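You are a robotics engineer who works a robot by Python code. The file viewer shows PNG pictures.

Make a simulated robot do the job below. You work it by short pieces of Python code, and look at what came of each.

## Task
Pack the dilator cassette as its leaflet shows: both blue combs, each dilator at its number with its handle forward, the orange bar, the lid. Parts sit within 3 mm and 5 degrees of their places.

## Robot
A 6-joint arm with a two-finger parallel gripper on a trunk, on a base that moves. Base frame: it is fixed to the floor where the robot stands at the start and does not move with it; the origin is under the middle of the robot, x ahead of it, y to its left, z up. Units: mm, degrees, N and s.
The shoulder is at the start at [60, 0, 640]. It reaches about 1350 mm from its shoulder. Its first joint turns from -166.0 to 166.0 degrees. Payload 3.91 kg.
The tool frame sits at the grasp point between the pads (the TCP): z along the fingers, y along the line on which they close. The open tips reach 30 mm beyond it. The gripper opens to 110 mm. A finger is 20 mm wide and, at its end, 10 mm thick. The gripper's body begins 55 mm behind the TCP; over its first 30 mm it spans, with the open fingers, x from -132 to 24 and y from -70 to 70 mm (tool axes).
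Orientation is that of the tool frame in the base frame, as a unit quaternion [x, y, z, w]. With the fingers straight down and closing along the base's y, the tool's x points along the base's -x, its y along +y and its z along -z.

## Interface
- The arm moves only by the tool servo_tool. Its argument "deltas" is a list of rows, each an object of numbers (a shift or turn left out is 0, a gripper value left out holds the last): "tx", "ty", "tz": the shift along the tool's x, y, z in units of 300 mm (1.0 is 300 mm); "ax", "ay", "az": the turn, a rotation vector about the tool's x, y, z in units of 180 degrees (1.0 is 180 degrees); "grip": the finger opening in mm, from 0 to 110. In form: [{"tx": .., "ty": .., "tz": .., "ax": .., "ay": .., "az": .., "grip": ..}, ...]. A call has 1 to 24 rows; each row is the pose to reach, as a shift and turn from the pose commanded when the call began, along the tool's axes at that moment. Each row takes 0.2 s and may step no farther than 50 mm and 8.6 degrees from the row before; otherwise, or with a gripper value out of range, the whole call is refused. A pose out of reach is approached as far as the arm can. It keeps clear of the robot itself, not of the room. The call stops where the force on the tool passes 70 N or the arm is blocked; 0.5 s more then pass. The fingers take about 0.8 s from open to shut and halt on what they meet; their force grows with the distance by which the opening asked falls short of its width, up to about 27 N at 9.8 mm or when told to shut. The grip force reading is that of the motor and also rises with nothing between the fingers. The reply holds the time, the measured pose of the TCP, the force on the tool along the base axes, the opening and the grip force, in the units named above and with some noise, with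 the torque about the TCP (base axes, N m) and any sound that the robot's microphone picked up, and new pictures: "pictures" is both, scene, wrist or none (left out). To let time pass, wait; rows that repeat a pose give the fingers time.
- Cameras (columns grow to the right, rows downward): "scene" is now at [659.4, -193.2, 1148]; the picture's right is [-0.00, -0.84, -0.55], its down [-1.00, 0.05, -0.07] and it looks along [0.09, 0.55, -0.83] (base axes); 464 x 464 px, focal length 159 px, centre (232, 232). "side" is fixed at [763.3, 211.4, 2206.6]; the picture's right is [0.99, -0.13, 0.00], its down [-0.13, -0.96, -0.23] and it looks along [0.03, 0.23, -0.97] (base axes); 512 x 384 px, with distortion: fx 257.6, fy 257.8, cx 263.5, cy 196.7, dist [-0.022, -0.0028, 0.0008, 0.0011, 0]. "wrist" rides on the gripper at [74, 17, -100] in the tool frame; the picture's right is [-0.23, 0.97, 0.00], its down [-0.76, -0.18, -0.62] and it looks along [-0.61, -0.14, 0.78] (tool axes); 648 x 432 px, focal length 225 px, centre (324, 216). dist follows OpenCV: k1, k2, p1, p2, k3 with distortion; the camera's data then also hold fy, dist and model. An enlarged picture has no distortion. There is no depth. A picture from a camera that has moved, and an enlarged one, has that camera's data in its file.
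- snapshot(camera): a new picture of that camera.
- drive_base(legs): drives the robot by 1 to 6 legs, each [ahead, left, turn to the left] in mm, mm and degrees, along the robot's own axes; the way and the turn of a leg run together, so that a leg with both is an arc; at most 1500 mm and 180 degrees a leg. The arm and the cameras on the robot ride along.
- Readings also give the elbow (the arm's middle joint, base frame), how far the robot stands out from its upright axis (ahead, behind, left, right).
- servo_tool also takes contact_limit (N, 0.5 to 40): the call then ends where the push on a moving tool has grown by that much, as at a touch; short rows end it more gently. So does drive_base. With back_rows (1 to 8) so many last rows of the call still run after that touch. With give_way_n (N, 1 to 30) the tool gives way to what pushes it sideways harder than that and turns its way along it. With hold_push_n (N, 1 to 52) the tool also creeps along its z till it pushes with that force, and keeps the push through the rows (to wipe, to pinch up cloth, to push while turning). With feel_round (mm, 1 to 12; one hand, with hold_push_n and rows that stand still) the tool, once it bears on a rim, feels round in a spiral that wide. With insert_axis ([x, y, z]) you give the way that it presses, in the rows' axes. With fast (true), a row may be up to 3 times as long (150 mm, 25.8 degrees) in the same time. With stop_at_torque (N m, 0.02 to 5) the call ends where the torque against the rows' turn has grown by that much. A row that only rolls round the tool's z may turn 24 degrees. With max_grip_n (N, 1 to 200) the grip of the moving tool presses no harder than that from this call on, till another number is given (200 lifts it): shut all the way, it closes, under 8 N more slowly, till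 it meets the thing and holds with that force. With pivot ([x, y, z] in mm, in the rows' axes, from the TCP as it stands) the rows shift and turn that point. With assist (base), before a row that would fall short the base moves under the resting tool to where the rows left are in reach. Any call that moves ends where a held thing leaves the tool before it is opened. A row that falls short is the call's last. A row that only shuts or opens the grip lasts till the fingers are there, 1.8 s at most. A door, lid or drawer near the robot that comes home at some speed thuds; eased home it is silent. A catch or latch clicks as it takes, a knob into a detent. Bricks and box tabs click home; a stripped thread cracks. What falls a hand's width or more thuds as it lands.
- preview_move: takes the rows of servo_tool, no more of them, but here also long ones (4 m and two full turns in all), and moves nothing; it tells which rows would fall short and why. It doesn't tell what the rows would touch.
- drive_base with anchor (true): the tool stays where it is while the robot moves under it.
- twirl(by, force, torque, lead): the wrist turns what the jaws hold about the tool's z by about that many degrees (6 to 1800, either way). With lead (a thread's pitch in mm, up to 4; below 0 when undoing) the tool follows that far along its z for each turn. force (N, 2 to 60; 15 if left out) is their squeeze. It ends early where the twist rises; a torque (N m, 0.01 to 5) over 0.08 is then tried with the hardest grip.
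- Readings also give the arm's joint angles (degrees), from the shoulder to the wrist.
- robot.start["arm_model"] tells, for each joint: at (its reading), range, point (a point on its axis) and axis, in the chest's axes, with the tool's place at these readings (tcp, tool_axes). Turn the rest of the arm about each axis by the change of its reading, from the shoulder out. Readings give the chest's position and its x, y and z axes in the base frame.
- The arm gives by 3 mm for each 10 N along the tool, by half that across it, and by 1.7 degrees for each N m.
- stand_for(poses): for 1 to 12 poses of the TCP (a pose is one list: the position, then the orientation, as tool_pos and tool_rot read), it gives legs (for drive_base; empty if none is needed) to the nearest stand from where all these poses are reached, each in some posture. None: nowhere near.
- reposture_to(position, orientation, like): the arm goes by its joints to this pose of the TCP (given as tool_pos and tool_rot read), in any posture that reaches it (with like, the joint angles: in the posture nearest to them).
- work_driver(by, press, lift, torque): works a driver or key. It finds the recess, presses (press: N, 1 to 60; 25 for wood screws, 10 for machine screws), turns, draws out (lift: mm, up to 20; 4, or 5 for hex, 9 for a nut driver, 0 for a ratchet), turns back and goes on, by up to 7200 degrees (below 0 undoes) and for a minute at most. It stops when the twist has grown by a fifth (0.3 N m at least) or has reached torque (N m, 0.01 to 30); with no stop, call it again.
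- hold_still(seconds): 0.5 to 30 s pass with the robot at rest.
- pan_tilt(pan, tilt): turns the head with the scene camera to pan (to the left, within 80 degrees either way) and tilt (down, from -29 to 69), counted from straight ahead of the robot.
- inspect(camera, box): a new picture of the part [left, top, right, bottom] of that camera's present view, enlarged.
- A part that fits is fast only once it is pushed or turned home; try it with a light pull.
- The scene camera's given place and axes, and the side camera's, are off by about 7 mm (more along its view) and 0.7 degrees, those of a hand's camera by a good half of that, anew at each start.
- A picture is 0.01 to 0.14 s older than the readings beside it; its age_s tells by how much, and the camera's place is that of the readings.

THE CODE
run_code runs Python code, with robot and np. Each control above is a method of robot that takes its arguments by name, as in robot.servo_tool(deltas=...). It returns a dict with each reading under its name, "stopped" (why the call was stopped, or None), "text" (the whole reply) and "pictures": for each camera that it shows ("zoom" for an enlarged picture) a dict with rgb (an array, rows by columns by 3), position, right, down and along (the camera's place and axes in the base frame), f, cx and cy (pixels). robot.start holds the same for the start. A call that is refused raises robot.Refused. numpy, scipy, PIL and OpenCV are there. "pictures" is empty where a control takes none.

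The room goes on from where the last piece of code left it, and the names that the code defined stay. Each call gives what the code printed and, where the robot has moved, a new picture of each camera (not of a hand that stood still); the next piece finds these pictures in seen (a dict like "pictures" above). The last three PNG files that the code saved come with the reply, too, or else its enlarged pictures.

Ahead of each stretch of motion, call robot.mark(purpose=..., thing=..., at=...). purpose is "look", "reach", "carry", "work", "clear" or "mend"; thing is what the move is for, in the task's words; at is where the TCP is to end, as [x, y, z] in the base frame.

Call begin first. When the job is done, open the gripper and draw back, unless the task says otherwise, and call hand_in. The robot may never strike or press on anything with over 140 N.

Request:
begin()

```text
The code runs in /workdir/runs/start0.
time: 0.0
tool_pos: [541.2, -246.3, 1097.5]
tool_rot: [0.0, 1.0, 0.0, -0.001]
wrist_force: [0.2, 0.3, -0.3]
torque: [-0.02, 0.0, 0.0]
opening: 110.1
grasp_force: 0.2
joint angles: [27.1, -5.2, 0.0, 92.7, 0.0, 92.5, -27.1]
elbow: [52.5, 1.1, 1235.9]
robot x, y, heading: [0.1, 0.8, -0.1]
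stands out: [675.0, 305.0, 305.0, 316.0]
chest position: [61.7, -0.2, 639.1]
chest axes: [[1.0, 0.0, -0.0024], [0.0, 1.0, 0.0007], [0.0024, -0.0007, 1.0]]
head pan, tilt: [33.3, -5.0]
at 0 s; pictures: scene, wrist, side
```

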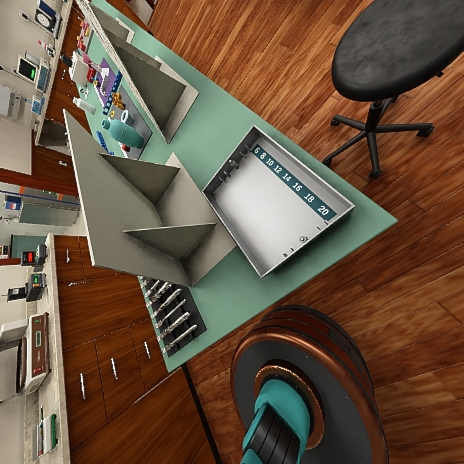

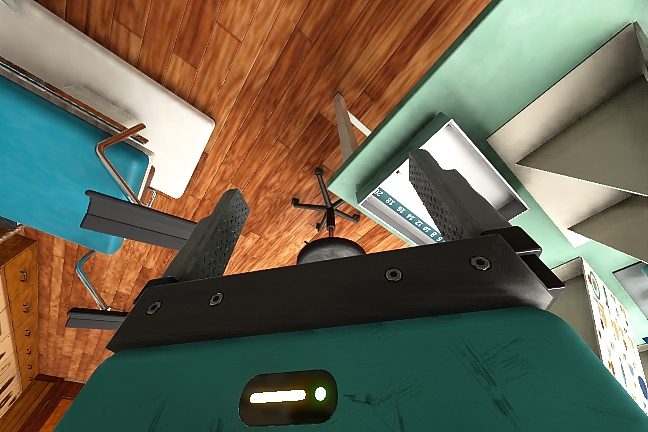

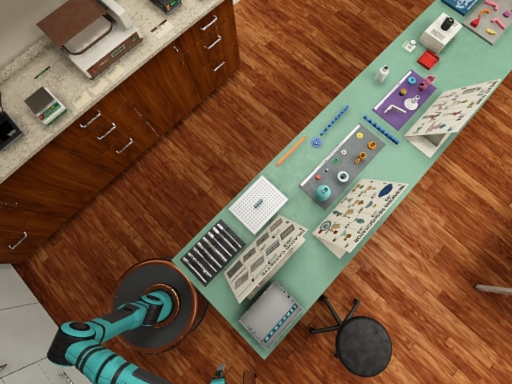

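```python
print(robot.start.keys())
for k,v in robot.start.items():
    if k!='pictures': print(k, v)
for c,p in robot.start['pictures'].items():
    print(c,{k:(v if k!='rgb' else v.shape) for k,v in p.items()})
r=robot.inspect(camera='side',box=[170,170,330,360])
print({k:(v if k!='rgb' else v.shape) for k,v in r['pictures']['zoom'].items()})
r=robot.inspect(camera='side',box=[215,210,315,310])
r=robot.inspect(camera='side',box=[265,90,415,220])
```

```text
dict_keys(['stopped', 'text', 'time', 'tool_pos', 'tool_rot', 'wrist_force', 'torque', 'opening', 'grasp_force', 'joint angles', 'elbow', 'robot x, y, heading', 'stands out', 'chest position', 'chest axes', 'head pan, tilt', 'pictures', 'arm_model'])
stopped None
text time: 0.0
tool_pos: [541.2, -246.3, 1097.5]
tool_rot: [0.0, 1.0, 0.0, -0.001]
wrist_force: [0.2, 0.3, -0.3]
torque: [-0.02, 0.0, 0.0]
opening: 110.1
grasp_force: 0.2
joint angles: [27.1, -5.2, 0.0, 92.7, 0.0, 92.5, -27.1]
elbow: [52.5, 1.1, 1235.9]
robot x, y, heading: [0.1, 0.8, -0.1]
stands out: [675.0, 305.0, 305.0, 316.0]
chest position: [61.7, -0.2, 639.1]
chest axes: [[1.0, 0.0, -0.0024], [0.0, 1.0, 0.0007], [0.0024, -0.0007, 1.0]]
head pan, tilt: [33.3, -5.0]
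time 0.0
tool_pos [541.2, -246.3, 1097.5]
tool_rot [0.0, 1.0, 0.0, -0.001]
wrist_force [0.2, 0.3, -0.3]
torque [-0.02, 0.0, 0.0]
opening 110.1
grasp_force 0.2
joint angles [27.1, -5.2, 0.0, 92.7, 0.0, 92.5, -27.1]
elbow [52.5, 1.1, 1235.9]
robot x, y, heading [0.1, 0.8, -0.1]
stands out [675.0, 305.0, 305.0, 316.0]
chest position [61.7, -0.2, 639.1]
chest axes [[1.0, 0.0, -0.0024], [0.0, 1.0, 0.0007], [0.0024, -0.0007, 1.0]]
head pan, tilt [33.3, -5.0]
arm_model {'at': [27.13, -5.19, 0.0, 92.65, 0.02, 92.48, -27.13], 'range': [[-164.0, 164.0], [-84.0, 118.0], [0.0, 0.0], [2.0, 147.0], [-164.0, 164.0], [-115.0, 115.0], [-172.0, 172.0]], 'point': [[-1.2, 0.4, -149.3], [-1.5, 0.5, 0.7], [-16.3, 7.9, 177.7], [-9.7, 4.4, 595.2], [144.0, -74.4, 649.6], [474.8, -243.9, 667.0], [475.0, -244.0, 597.0]], 'axis': [[0.0024, -0.0007, -1.0], [0.456, 0.89, 0.0004], [0.0, 0.0, 0.0], [0.456, 0.89, 0.0004], [0.889, -0.4555, 0.0468], [0.456, 0.89, 0.0008], [0.0036, -0.0009, -1.0]], 'slides': [False, False, False, False, False, False, False], 'tcp': [475.5, -244.1, 462.0], 'tool_axes': [[-1.0, 0.0, -0.0036], [0.0, 1.0, -0.0009], [0.0036, -0.0009, -1.0]]}
scene {'position': array([ 659.4, -193.2, 1148. ]), 'right': array([-7.000e-04, -8.356e-01, -5.494e-01]), 'down': array([-0.9963,  0.0481, -0.0719]), 'along': array([ 0.0865,  0.5473, -0.8325]), 'f': 158.6, 'cx': 232.0, 'cy': 232.0, 'age_s': 0.038, 'rgb': (464, 464, 3)}
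wrist {'position': array([ 466.1, -229.5, 1198.8]), 'right': array([0.2256, 0.9742, 0.0011]), 'down': array([ 0.7614, -0.1771,  0.6236]), 'along': array([ 0.6078, -0.1399, -0.7818]), 'f': 225.2, 'cx': 324.0, 'cy': 216.0, 'age_s': 0.019, 'rgb': (432, 648, 3)}
side {'position': array([ 763.3,  211.4, 2206.6]), 'right': array([ 0.991 , -0.1338,  0.    ]), 'down': array([-0.1302, -0.9642, -0.231 ]), 'along': array([ 0.0309,  0.229 , -0.9729]), 'f': 257.6, 'cx': 263.5, 'cy': 196.7, 'fy': 257.8, 'dist': array([-0.022 , -0.0028,  0.0008,  0.0011,  0.    ]), 'model': 'radial', 'age_s': 0.089, 'rgb': (384, 512, 3)}
{'position': array([ 763.3,  211.4, 2206.6]), 'right': array([ 0.991 , -0.1338,  0.    ]), 'down': array([-0.1302, -0.9642, -0.231 ]), 'along': array([ 0.0309,  0.229 , -0.9729]), 'f': 515.3, 'cx': 283.7, 'cy': 53.5, 'age_s': 0.089, 'rgb': (384, 512, 3)}
at 0 s; pictures: 002_zoom.png, 003_zoom.png, 004_zoom.png
```

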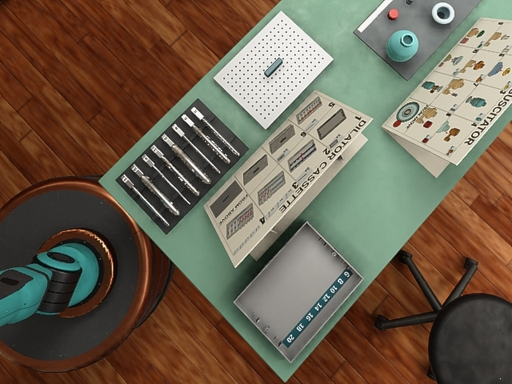

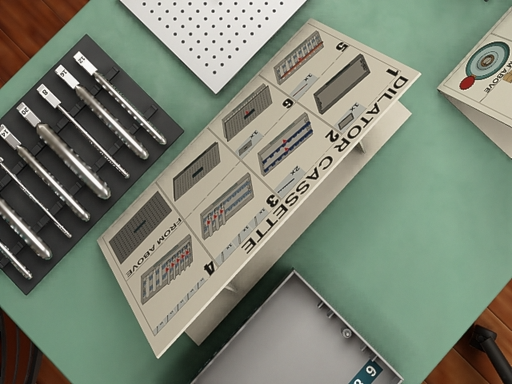

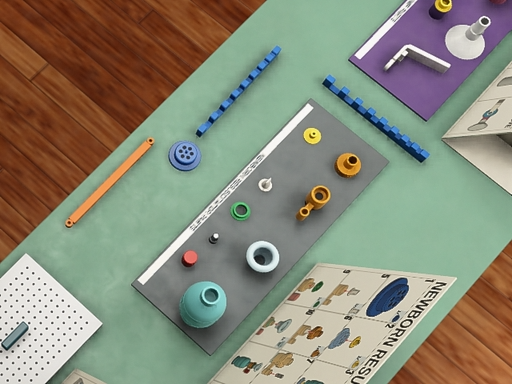

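```python
from PIL import Image
import cv2
def zoom(cam,box):
    return robot.inspect(camera=cam,box=box)['pictures']['zoom']
def save(a,name,scale=1,rot=0):
    im=Image.fromarray(np.asarray(a).astype(np.uint8))
    if scale!=1: im=im.resize((int(im.width*scale),int(im.height*scale)),Image.LANCZOS)
    if rot: im=im.rotate(rot,Image.BICUBIC,expand=True)
    im.save(name)
z1=zoom('side',[255,212,311,256]); z2=zoom('side',[238,232,294,276]); z3=zoom('side',[220,256,276,304])
save(z1['rgb'],'a.png',2,130);save(z2['rgb'],'b.png',2,130);save(z3['rgb'],'c.png',2,130)
```

```text
at 0 s; pictures: a.png, b.png, c.png
```

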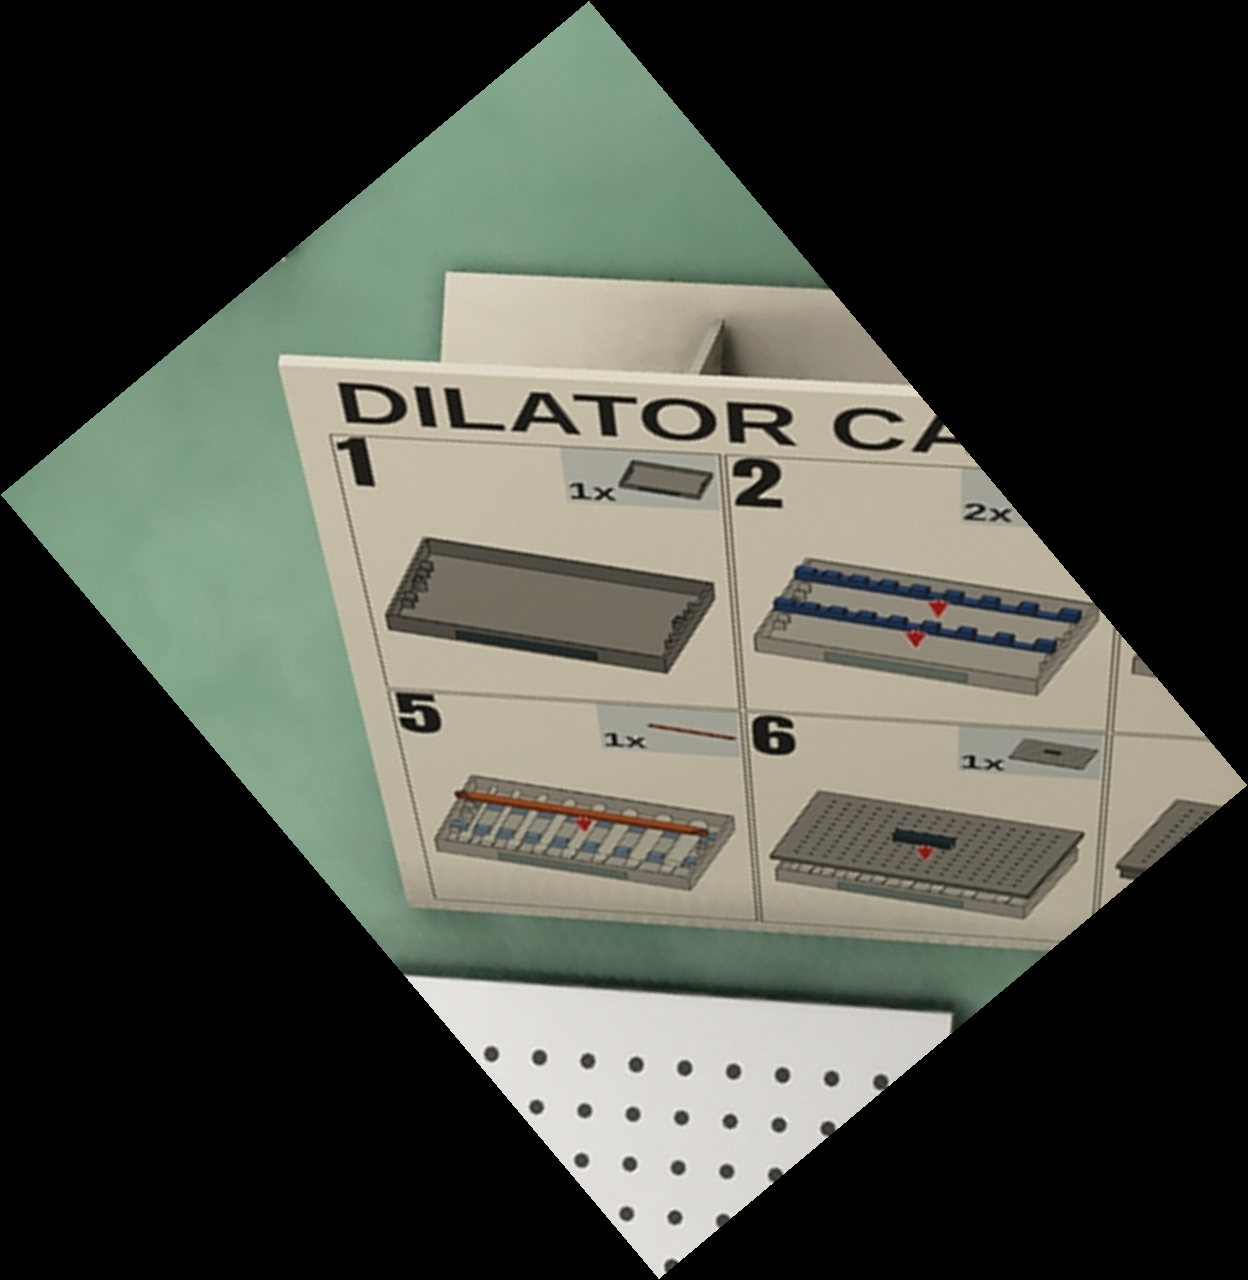

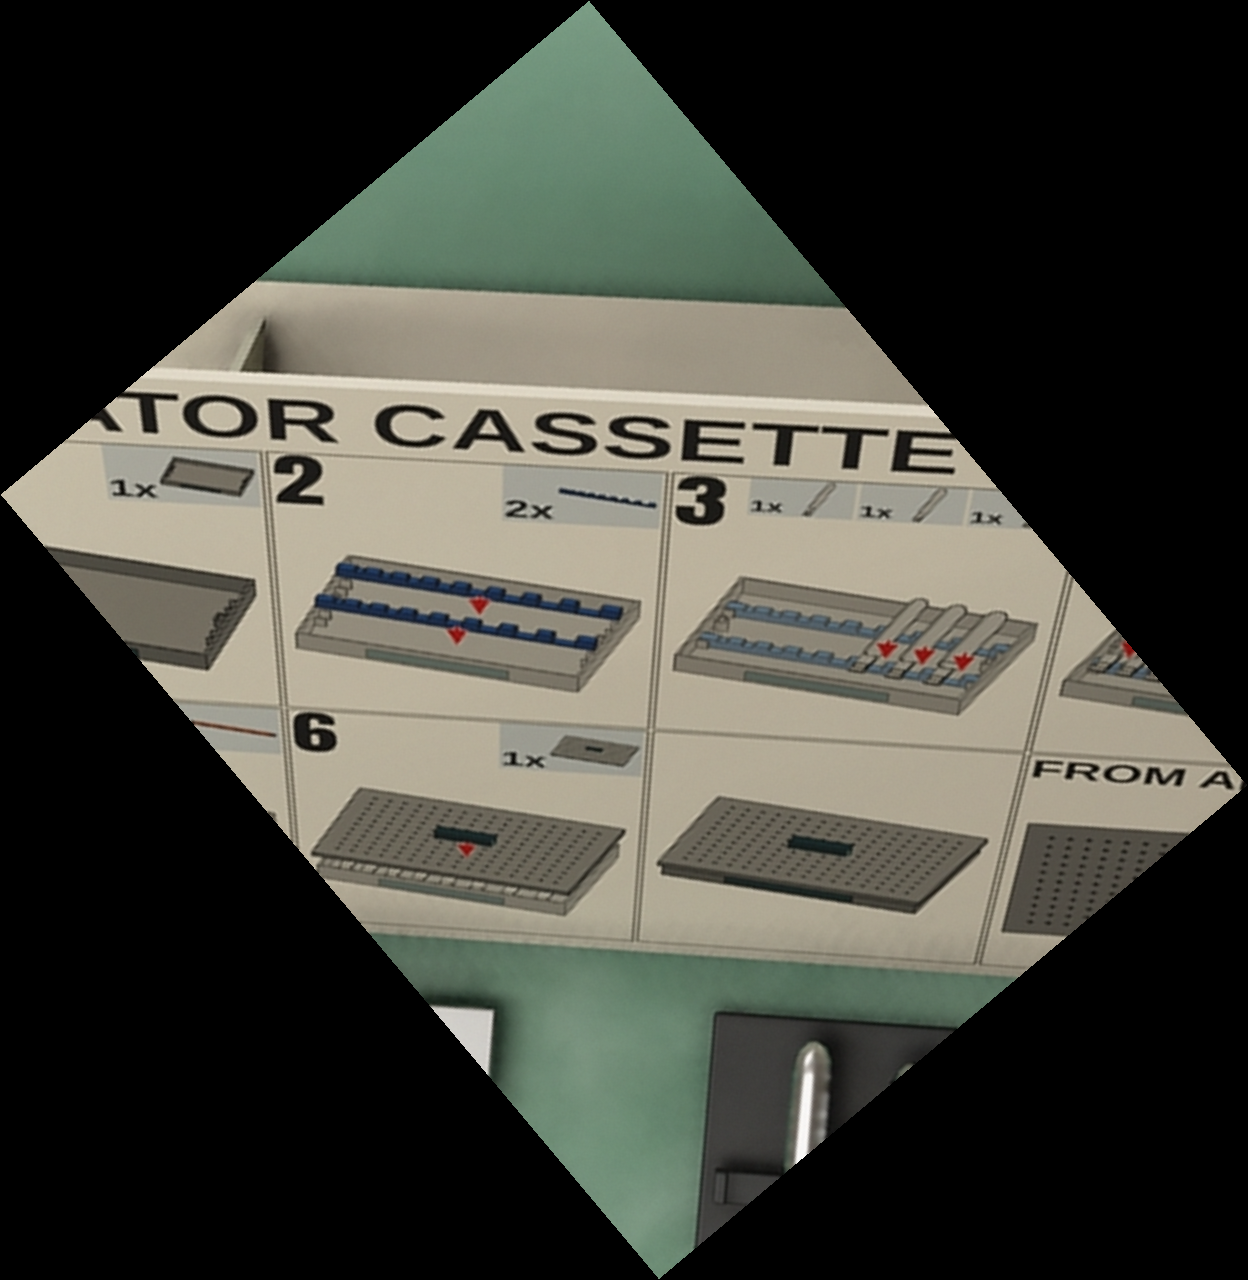

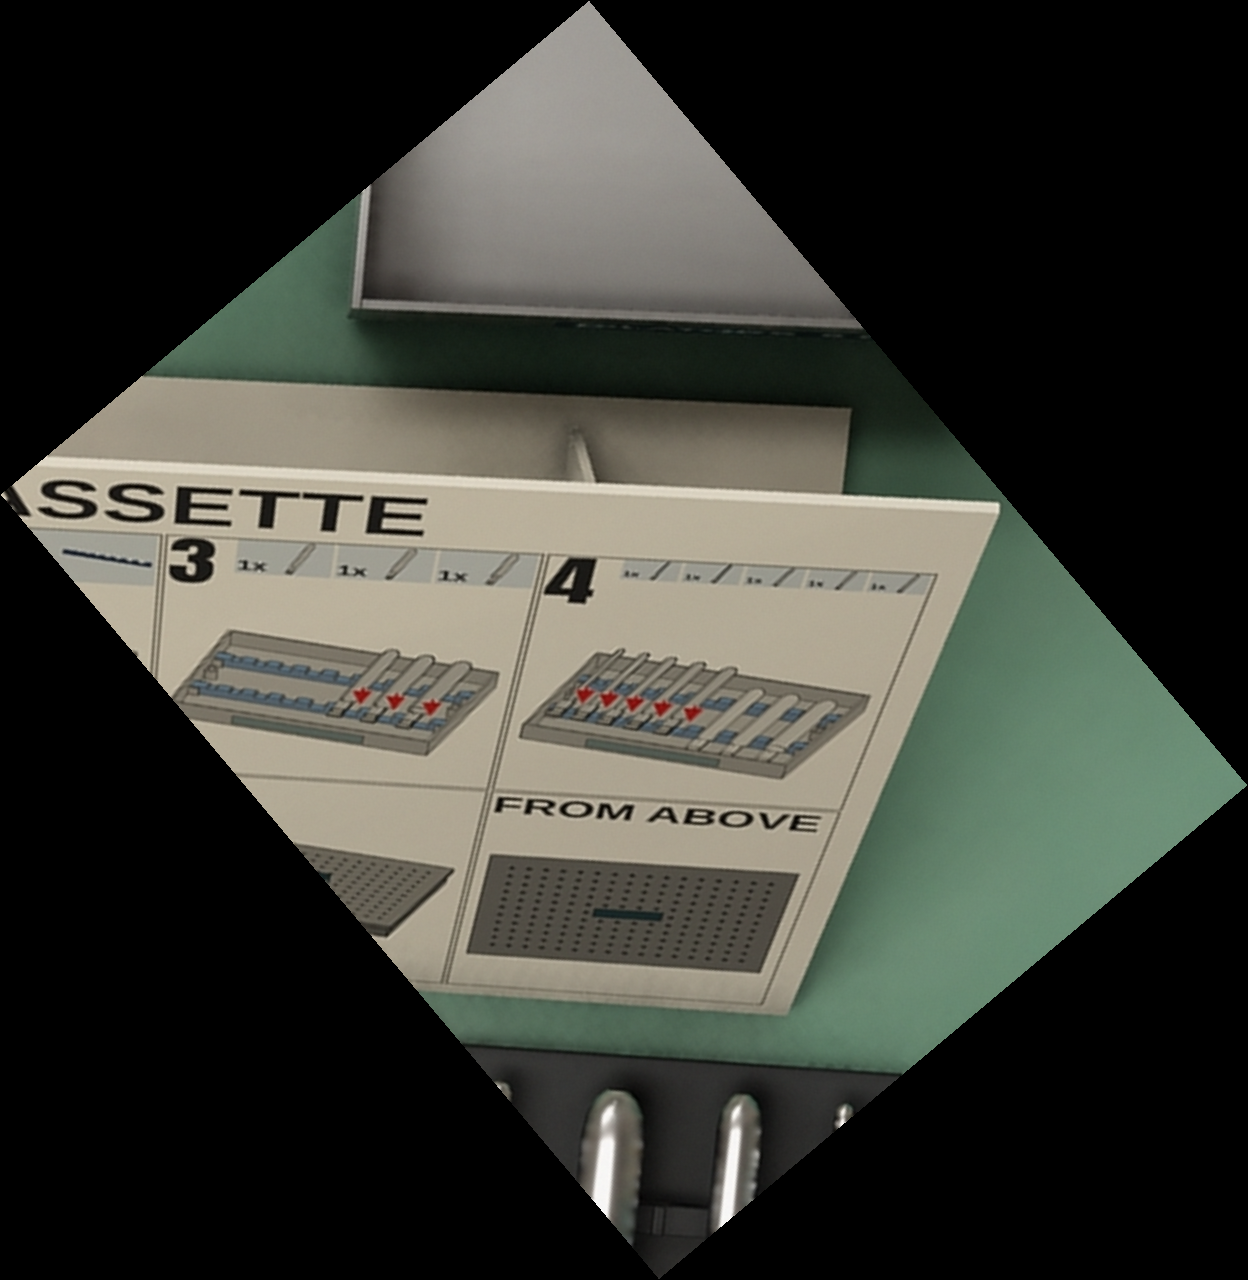

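```python
zc=zoom('side',[228,280,314,350]); zd=zoom('side',[172,218,258,288])
zs=zoom('scene',[195,118,360,283])
save(zc['rgb'],'a.png',2);save(zd['rgb'],'b.png',2);save(zs['rgb'],'c.png',2)
for z in (zc,zd,zs): print({k:(v if k!='rgb' else v.shape) for k,v in z.items()})
```

```text
{'position': array([ 763.3,  211.4, 2206.6]), 'right': array([ 0.991 , -0.1338,  0.    ]), 'down': array([-0.1302, -0.9642, -0.231 ]), 'along': array([ 0.0309,  0.229 , -0.9729]), 'f': 1392.1, 'cx': 215.7, 'cy': -450.4, 'age_s': 0.089, 'rgb': (384, 512, 3)}
{'position': array([ 763.3,  211.4, 2206.6]), 'right': array([ 0.991 , -0.1338,  0.    ]), 'down': array([-0.1302, -0.9642, -0.231 ]), 'along': array([ 0.0309,  0.229 , -0.9729]), 'f': 1404.2, 'cx': 521.9, 'cy': -116.2, 'age_s': 0.089, 'rgb': (384, 512, 3)}
{'position': array([ 659.4, -193.2, 1148. ]), 'right': array([-7.000e-04, -8.356e-01, -5.494e-01]), 'down': array([-0.9963,  0.0481, -0.0719]), 'along': array([ 0.0865,  0.5473, -0.8325]), 'f': 446.0, 'cx': 104.0, 'cy': 320.6, 'age_s': 0.038, 'rgb': (464, 464, 3)}
at 0 s; pictures: a.png, b.png, c.png
```

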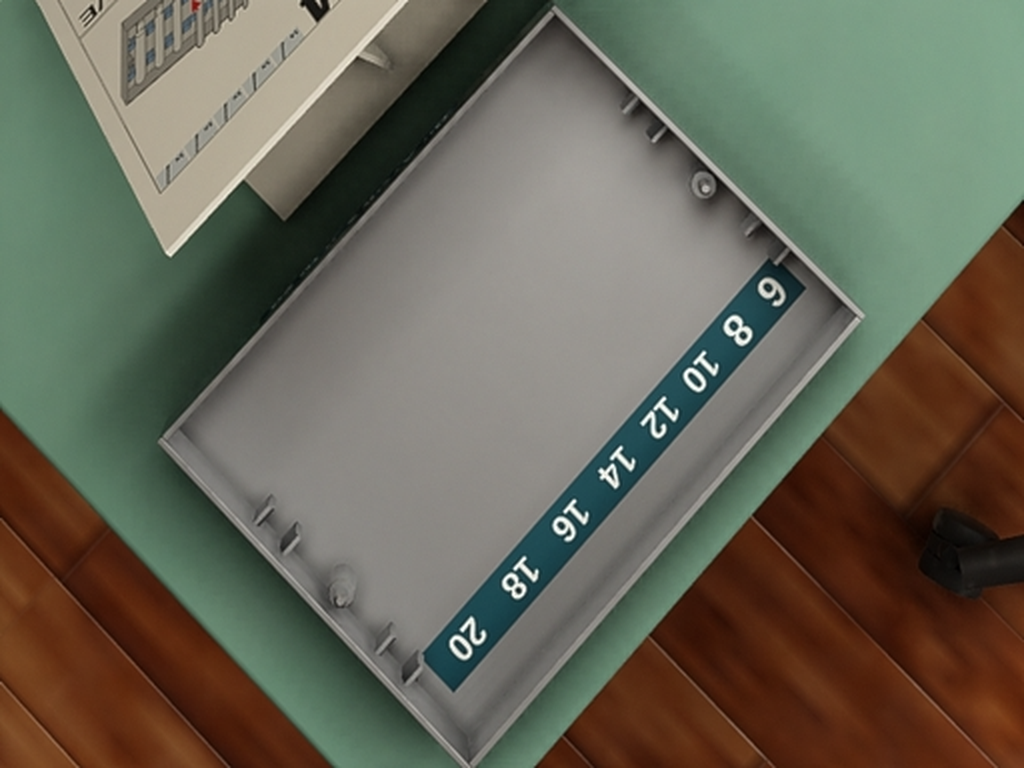

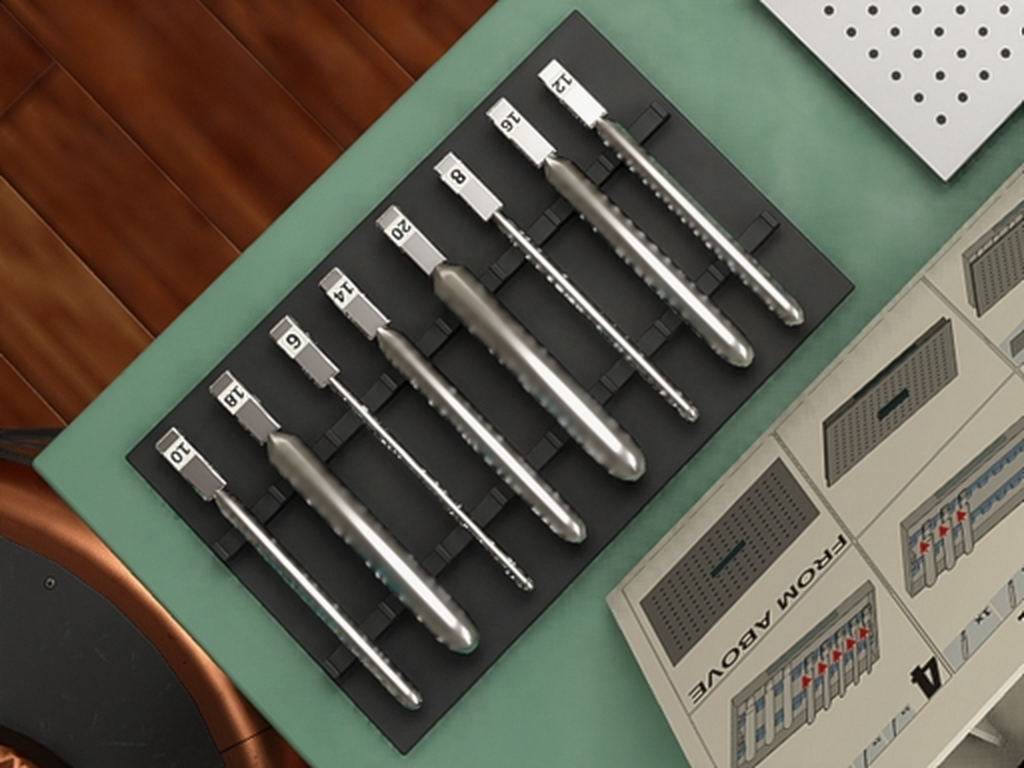

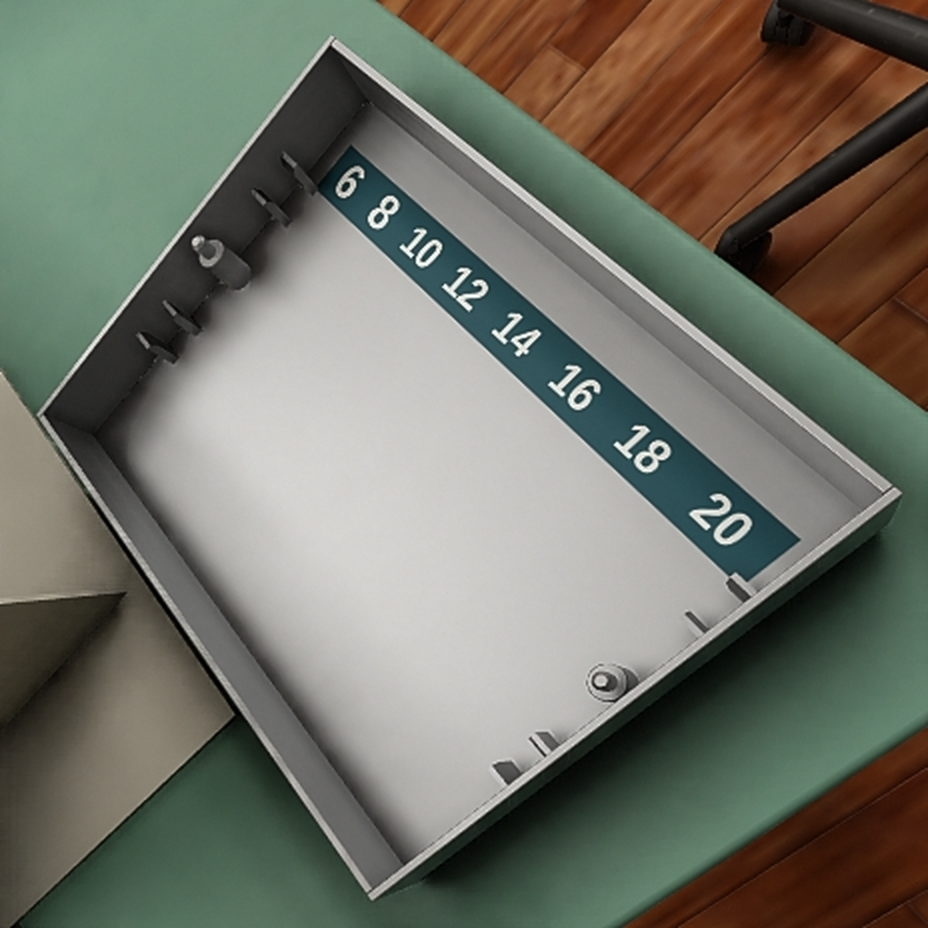

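```python
from scipy.spatial.transform import Rotation as Rot
from scipy.optimize import least_squares
np.set_printoptions(precision=2,suppress=True,linewidth=160)
def ray(p,u,v):
    x=(u-p['cx'])/p['f']; y=(v-p['cy'])/p.get('fy',p['f'])
    if 'dist' in p:
        K=np.array([[p['f'],0,p['cx']],[0,p['fy'],p['cy']],[0,0,1.]])
        x,y=cv2.undistortPoints(np.array([[[u,v]]],float),K,np.array(p['dist']))[0,0]
    d=np.array(p['along'])+x*np.array(p['right'])+y*np.array(p['down'])
    return np.array(p['position'],float),d/np.linalg.norm(d)
def onz(p,u,v,z):
    o,d=ray(p,u,v); return o+d*(z-o[2])/d[2]
def tri(*rs):
    A=np.zeros((3,3));b=np.zeros(3)
    for o,d in rs:
        M=np.eye(3)-np.outer(d,d);A+=M;b+=M@o
    X=np.linalg.solve(A,b)
    return X,[np.linalg.norm(np.cross(X-o,d)) for o,d in rs]
def proj(p,X):
    q=np.asarray(X,float)-p['position']
    z=q@p['along']
    return np.stack([p['cx']+p['f']*(q@p['right'])/z,p['cy']+p['f']*(q@p['down'])/z],-1)
prs={'FL':((554,5),(38,415)),'BL':((864,316),(333,37)),'FR':((160,441),(372,899)),'pinL':((706,188),(198,242)),'pinR':((340,596),(600,681)),'stripBL':((806,287),(351,148)),'stripBR':((454,692),(800,540))}
for k,(a,b) in prs.items():
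    print(k,tri(ray(zc,a[0]/2,a[1]/2),ray(zs,b[0]/2,b[1]/2)))
P=robot.start['pictures']
print('table corner',tri(ray(P['side'],264.5,359),ray(P['scene'],398,221),ray(P['wrist'],328,185)))
z1=zoom('side',[310,95,360,145]); z2=zoom('side',[355,105,405,155]); z3=zoom('side',[266,127,316,177])
save(z1['rgb'],'a.png',2);save(z2['rgb'],'b.png',2);save(z3['rgb'],'c.png',2)
for z in (z1,z2,z3): print(z['f'],z['cx'],z['cy'])
zA,zB,zBar=z1,z2,z3
```

```text
FL (array([802.82,  95.24, 852.5 ]), [np.float64(2.2321982522886854), np.float64(2.2321982522885024)])
BL (array([923.93, -56.66, 850.32]), [np.float64(1.5201887177802336), np.float64(1.5201887177801237)])
FR (array([600.05, -67.03, 853.14]), [np.float64(2.910474383009062), np.float64(2.910474383008851)])
pinL (array([860.94,   6.77, 849.89]), [np.float64(1.889719724740431), np.float64(1.8897197247404522)])
pinR (array([ 672.76, -142.15,  844.  ]), [np.float64(1.6235616053013304), np.float64(1.6235616053011002)])
stripBL (array([903.13, -47.59, 813.51]), [np.float64(2.0717572868676926), np.float64(2.071757286867693)])
stripBR (array([ 717.34, -197.54,  807.98]), [np.float64(1.215576588171792), np.float64(1.215576588171621)])
table corner (array([ 700.95, -274.71,  794.3 ]), [np.float64(2.8506412210811805), np.float64(3.1133349685953298), np.float64(1.4034886272112788)])
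1956.6 -289.5 777.2
1946.5 -629.9 699.7
1973.8 45.1 534.9
at 0 s; pictures: a.png, b.png, c.png
```

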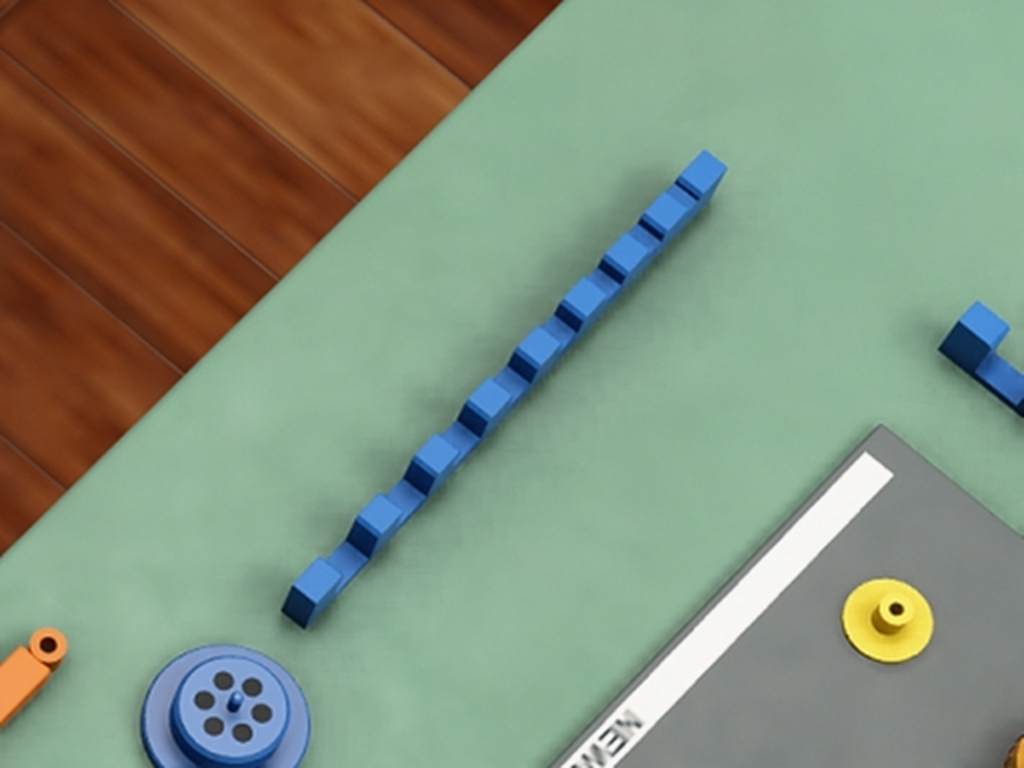

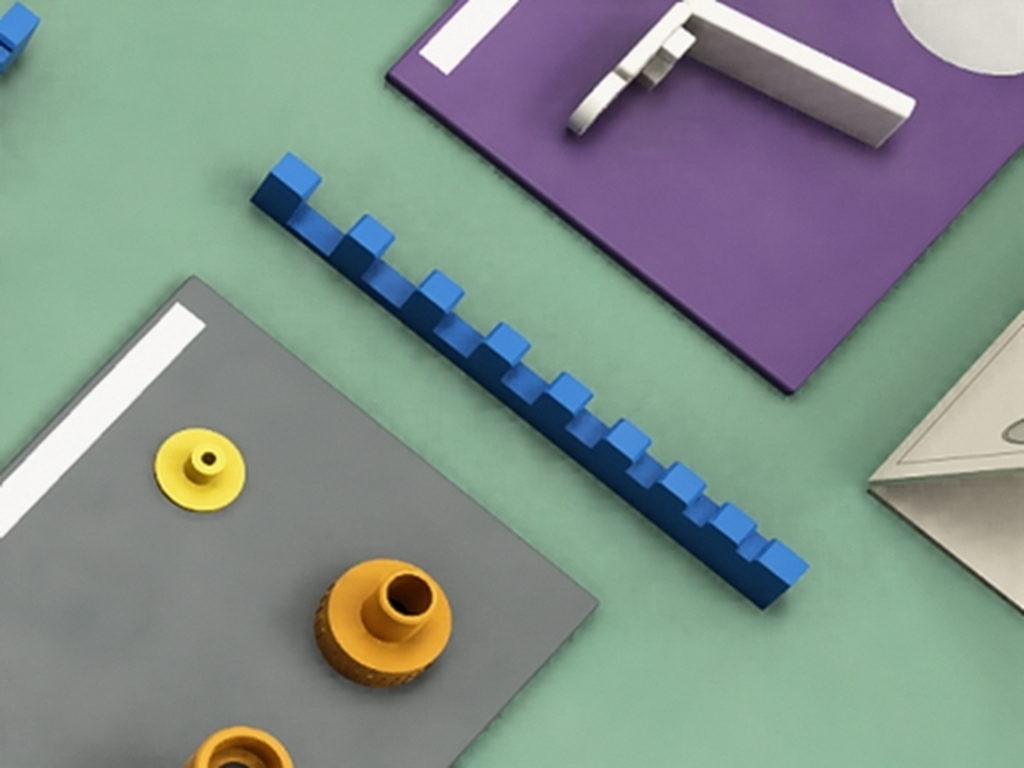

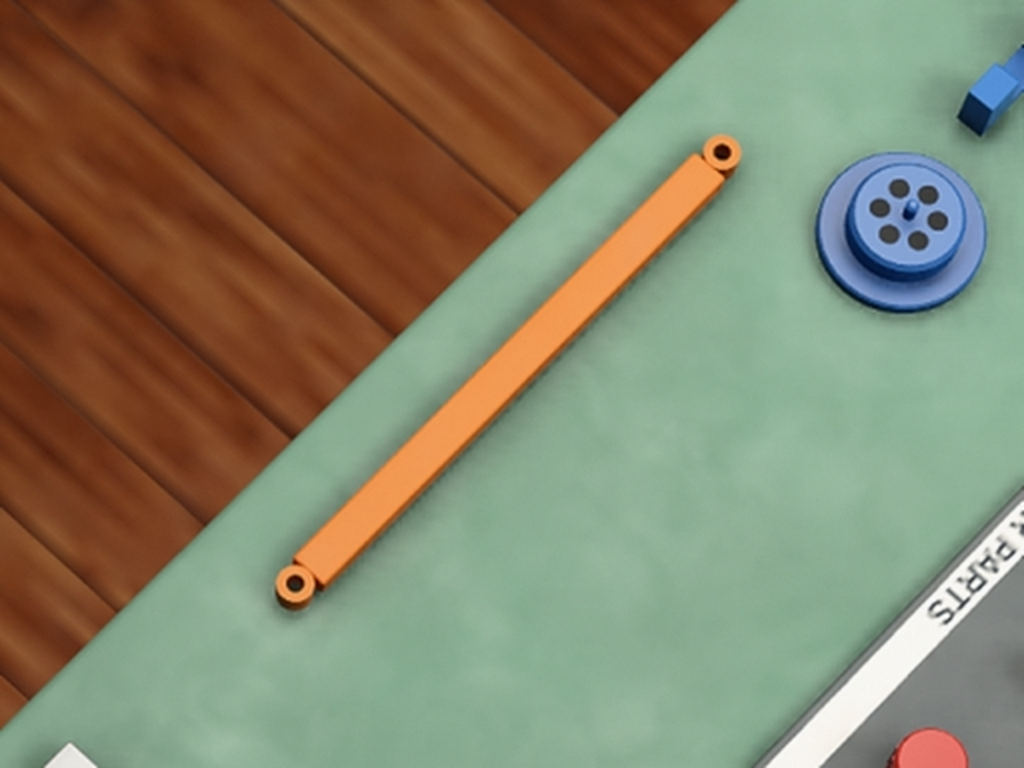

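```python
ZT=802
S=P['side']
for n,(p,u,v,z) in {'combA wide':(zA,316/2,580/2,ZT+20),'combA narrow':(zA,702/2,172/2,ZT+20),'combB wide':(zB,296/2,176/2,ZT+20),'combB narrow':(zB,784/2,562/2,ZT+20),
  'bar1':(zBar,295/2,583/2,ZT+8),'bar2':(zBar,722/2,152/2,ZT+8),'lid':(S,258,203.5,ZT+20),
  'rack1':(zd,575/2,10/2,ZT+3),'rack2':(zd,854/2,287/2,ZT+3),'rack3':(zd,403/2,754/2,ZT+3),'rack4':(zd,126/2,458/2,ZT+3),'tableC1':(zd,33/2,464/2,ZT),'tableC2':(S,264.5,359,ZT),
  'tedge':(zA,565/2,0,ZT),'tedge2':(S,435,0,ZT),'cab1':(S,240,67,0),'cab2':(S,25,262,0),'counter':(S,225,0,900),'counter2':(S,0,182,900),'stool':(S,363,345,500),'robot':(S,160,305,300)}.items():
    print(n,onz(p,u,v,z))
# leaflet top corners
print(tri(ray(S,238.5,304),ray(P['scene'],91.5,266)))
print(tri(ray(S,307.5,230),ray(P['scene'],64,109)))
print(tri(ray(S,350.5,253),ray(P['scene'],84,0)))
z1=zoom('side',[225,170,295,238]); zL=z1
z2=zoom('side',[0,150,300,384])
z3=zoom('scene',[40,0,200,160])
save(z1['rgb'],'a.png',2);save(z2['rgb'],'b.png',2);save(z3['rgb'],'c.png',2)
```

```text
combA wide [1201.91  874.65  822.  ]
combA narrow [1386.71 1028.24  822.  ]
combB wide [1482.83  947.35  822.  ]
combB narrow [1631.93  760.55  822.  ]
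bar1 [908.77 715.61 810.  ]
bar2 [1097.22  867.4   810.  ]
lid [772.22 503.35 822.  ]
rack1 [557.52 448.73 805.  ]
rack2 [680.28 293.81 805.  ]
rack3 [442.9  106.18 805.  ]
rack4 [320.95 259.99 805.  ]
tableC1 [275.09 263.3  802.  ]
tableC2 [ 702.73 -269.46  802.  ]
tedge [1356.82 1124.61  802.  ]
tedge2 [2200.33 1798.56  802.  ]
cab1 [ 777.63 2093.81    0.  ]
cab2 [-1257.21   438.71     0.  ]
counter [ 731.5  1854.39  900.  ]
counter2 [-610.24  794.41  900.  ]
stool [1289.46 -378.72  500.  ]
robot [  4.69 -10.92 300.  ]
(array([ 636.68,   42.54, 1082.36]), [np.float64(0.2484366676579), np.float64(0.24843666765805045)])
(array([ 968.  ,  304.06, 1078.65]), [np.float64(1.799117345479934), np.float64(1.7991173454802356)])
(array([1130.73,  184.77, 1083.89]), [np.float64(4.396721708183015), np.float64(4.396721708183029)])
at 0 s; pictures: a.png, b.png, c.png
```

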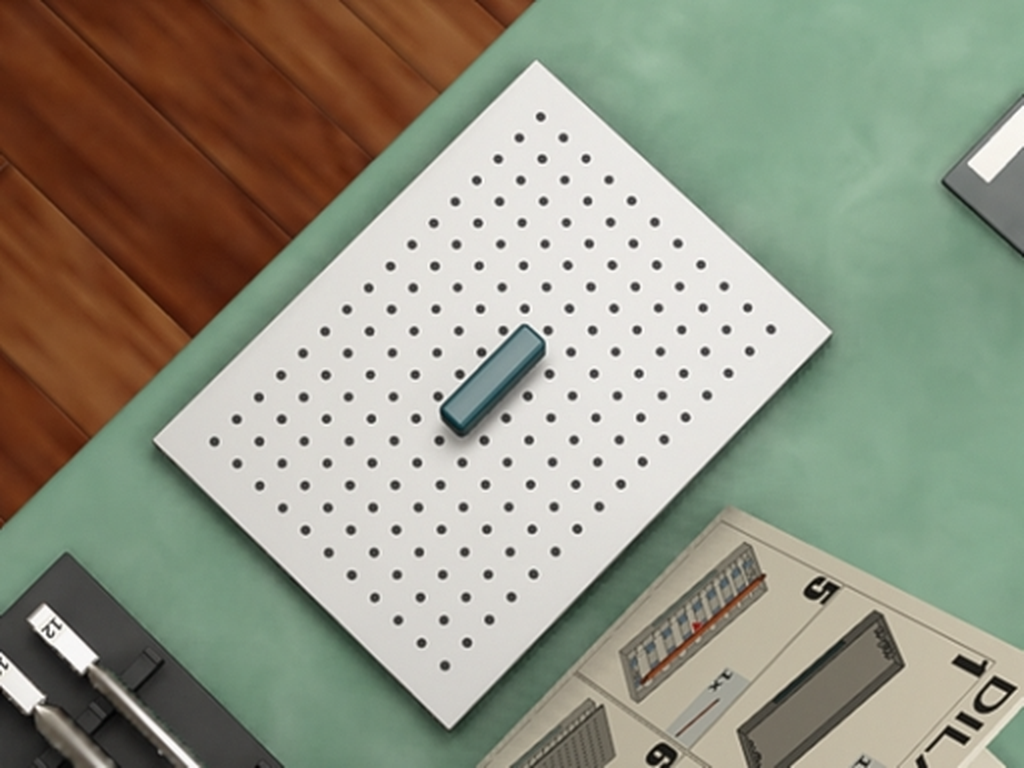

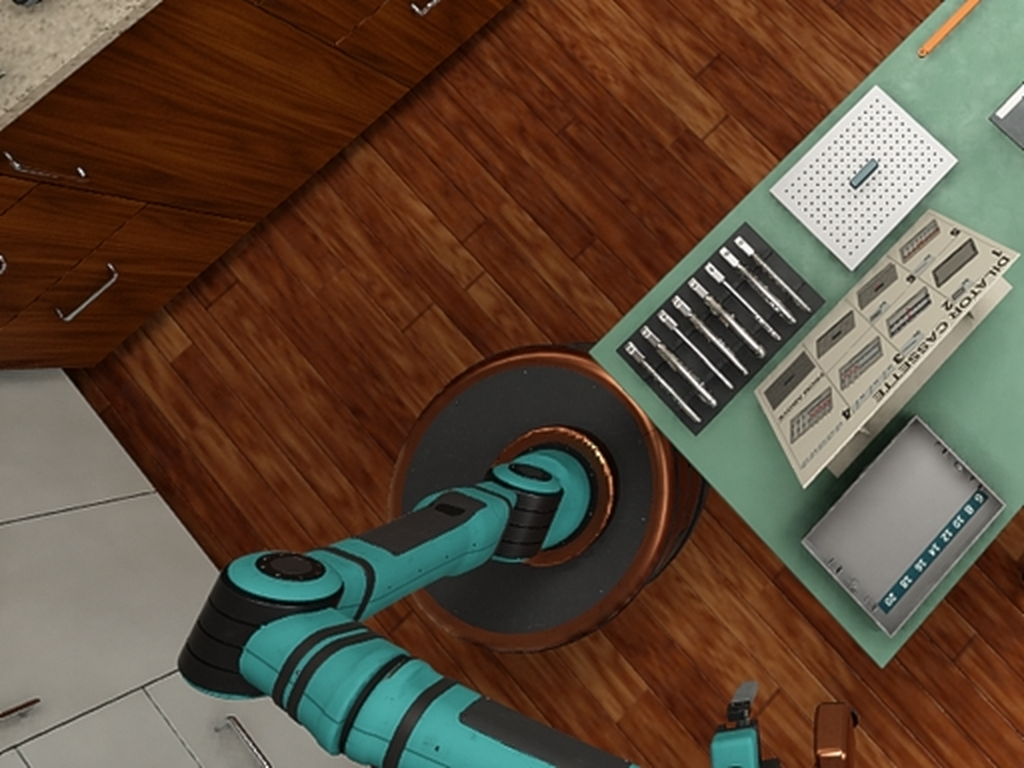

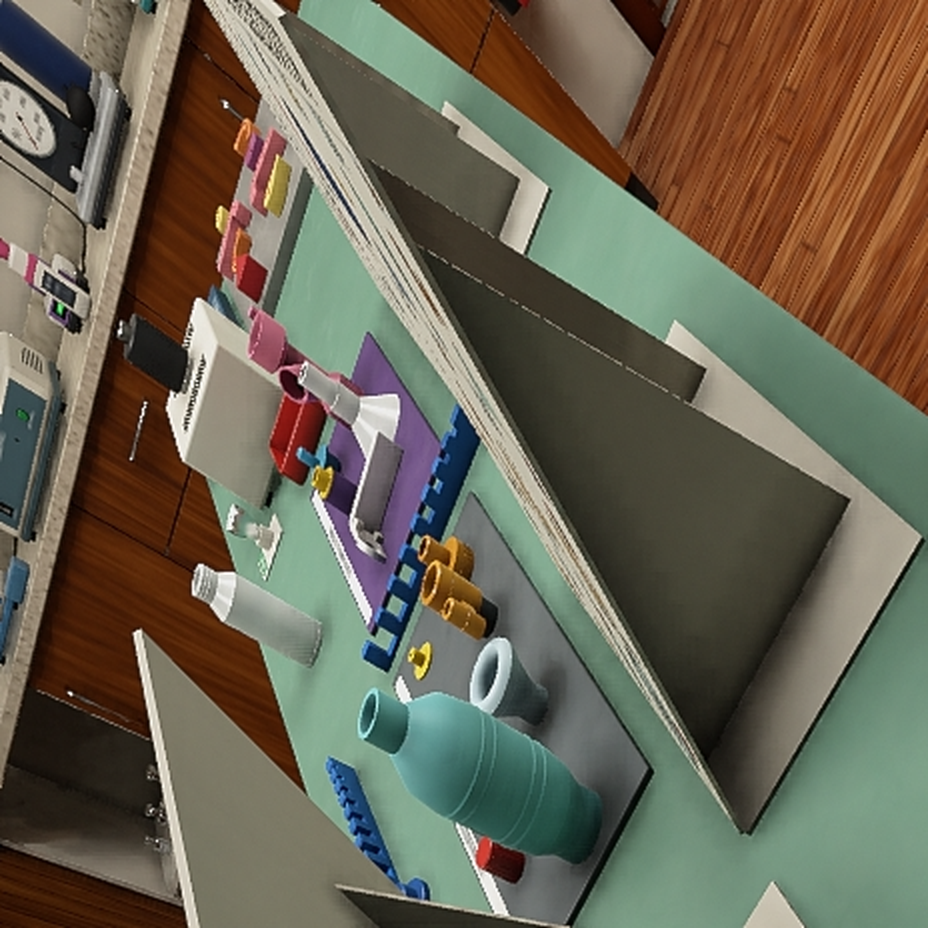

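```python
for i in range(5):
    r=robot.snapshot(camera='wrist'); p=r['pictures']['wrist']
    print({k:v for k,v in r.items() if k not in('pictures','text')},p['position'],p['along']*100,p['right']*100)
print(r['text'])
for i in range(3):
    r=robot.snapshot(camera='scene'); p=r['pictures']['scene']
    print(p['position'],p['along']*100,p['right']*100)
z1=zoom('side',[130,330,280,384])
z2=zoom('wrist',[370,130,520,250])
z3=zoom('wrist',[130,170,280,290])
save(z1['rgb'],'a.png',2);save(z2['rgb'],'b.png',1.5);save(z3['rgb'],'c.png',1.5)
zf1,zf2=z2,z3
```

```text
{'stopped': None, 'taken': ''} [ 466.1 -229.5 1198.8] [ 60.78 -13.99 -78.18] [22.56 97.42  0.11]
{'stopped': None, 'taken': ''} [ 466.1 -229.5 1198.8] [ 60.78 -13.99 -78.18] [22.56 97.42  0.11]
{'stopped': None, 'taken': ''} [ 466.1 -229.5 1198.8] [ 60.78 -13.99 -78.18] [22.56 97.42  0.11]
{'stopped': None, 'taken': ''} [ 466.1 -229.5 1198.8] [ 60.78 -13.99 -78.18] [22.56 97.42  0.11]
{'stopped': None, 'taken': ''} [ 466.1 -229.5 1198.8] [ 60.78 -13.99 -78.18] [22.56 97.42  0.11]
taken
[ 659.4 -193.2 1148. ] [  8.65  54.73 -83.25] [ -0.07 -83.56 -54.94]
[ 659.4 -193.2 1148. ] [  8.65  54.73 -83.25] [ -0.07 -83.56 -54.94]
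[ 659.4 -193.2 1148. ] [  8.65  54.73 -83.25] [ -0.07 -83.56 -54.94]
at 0 s; pictures: a.png, b.png, c.png
```

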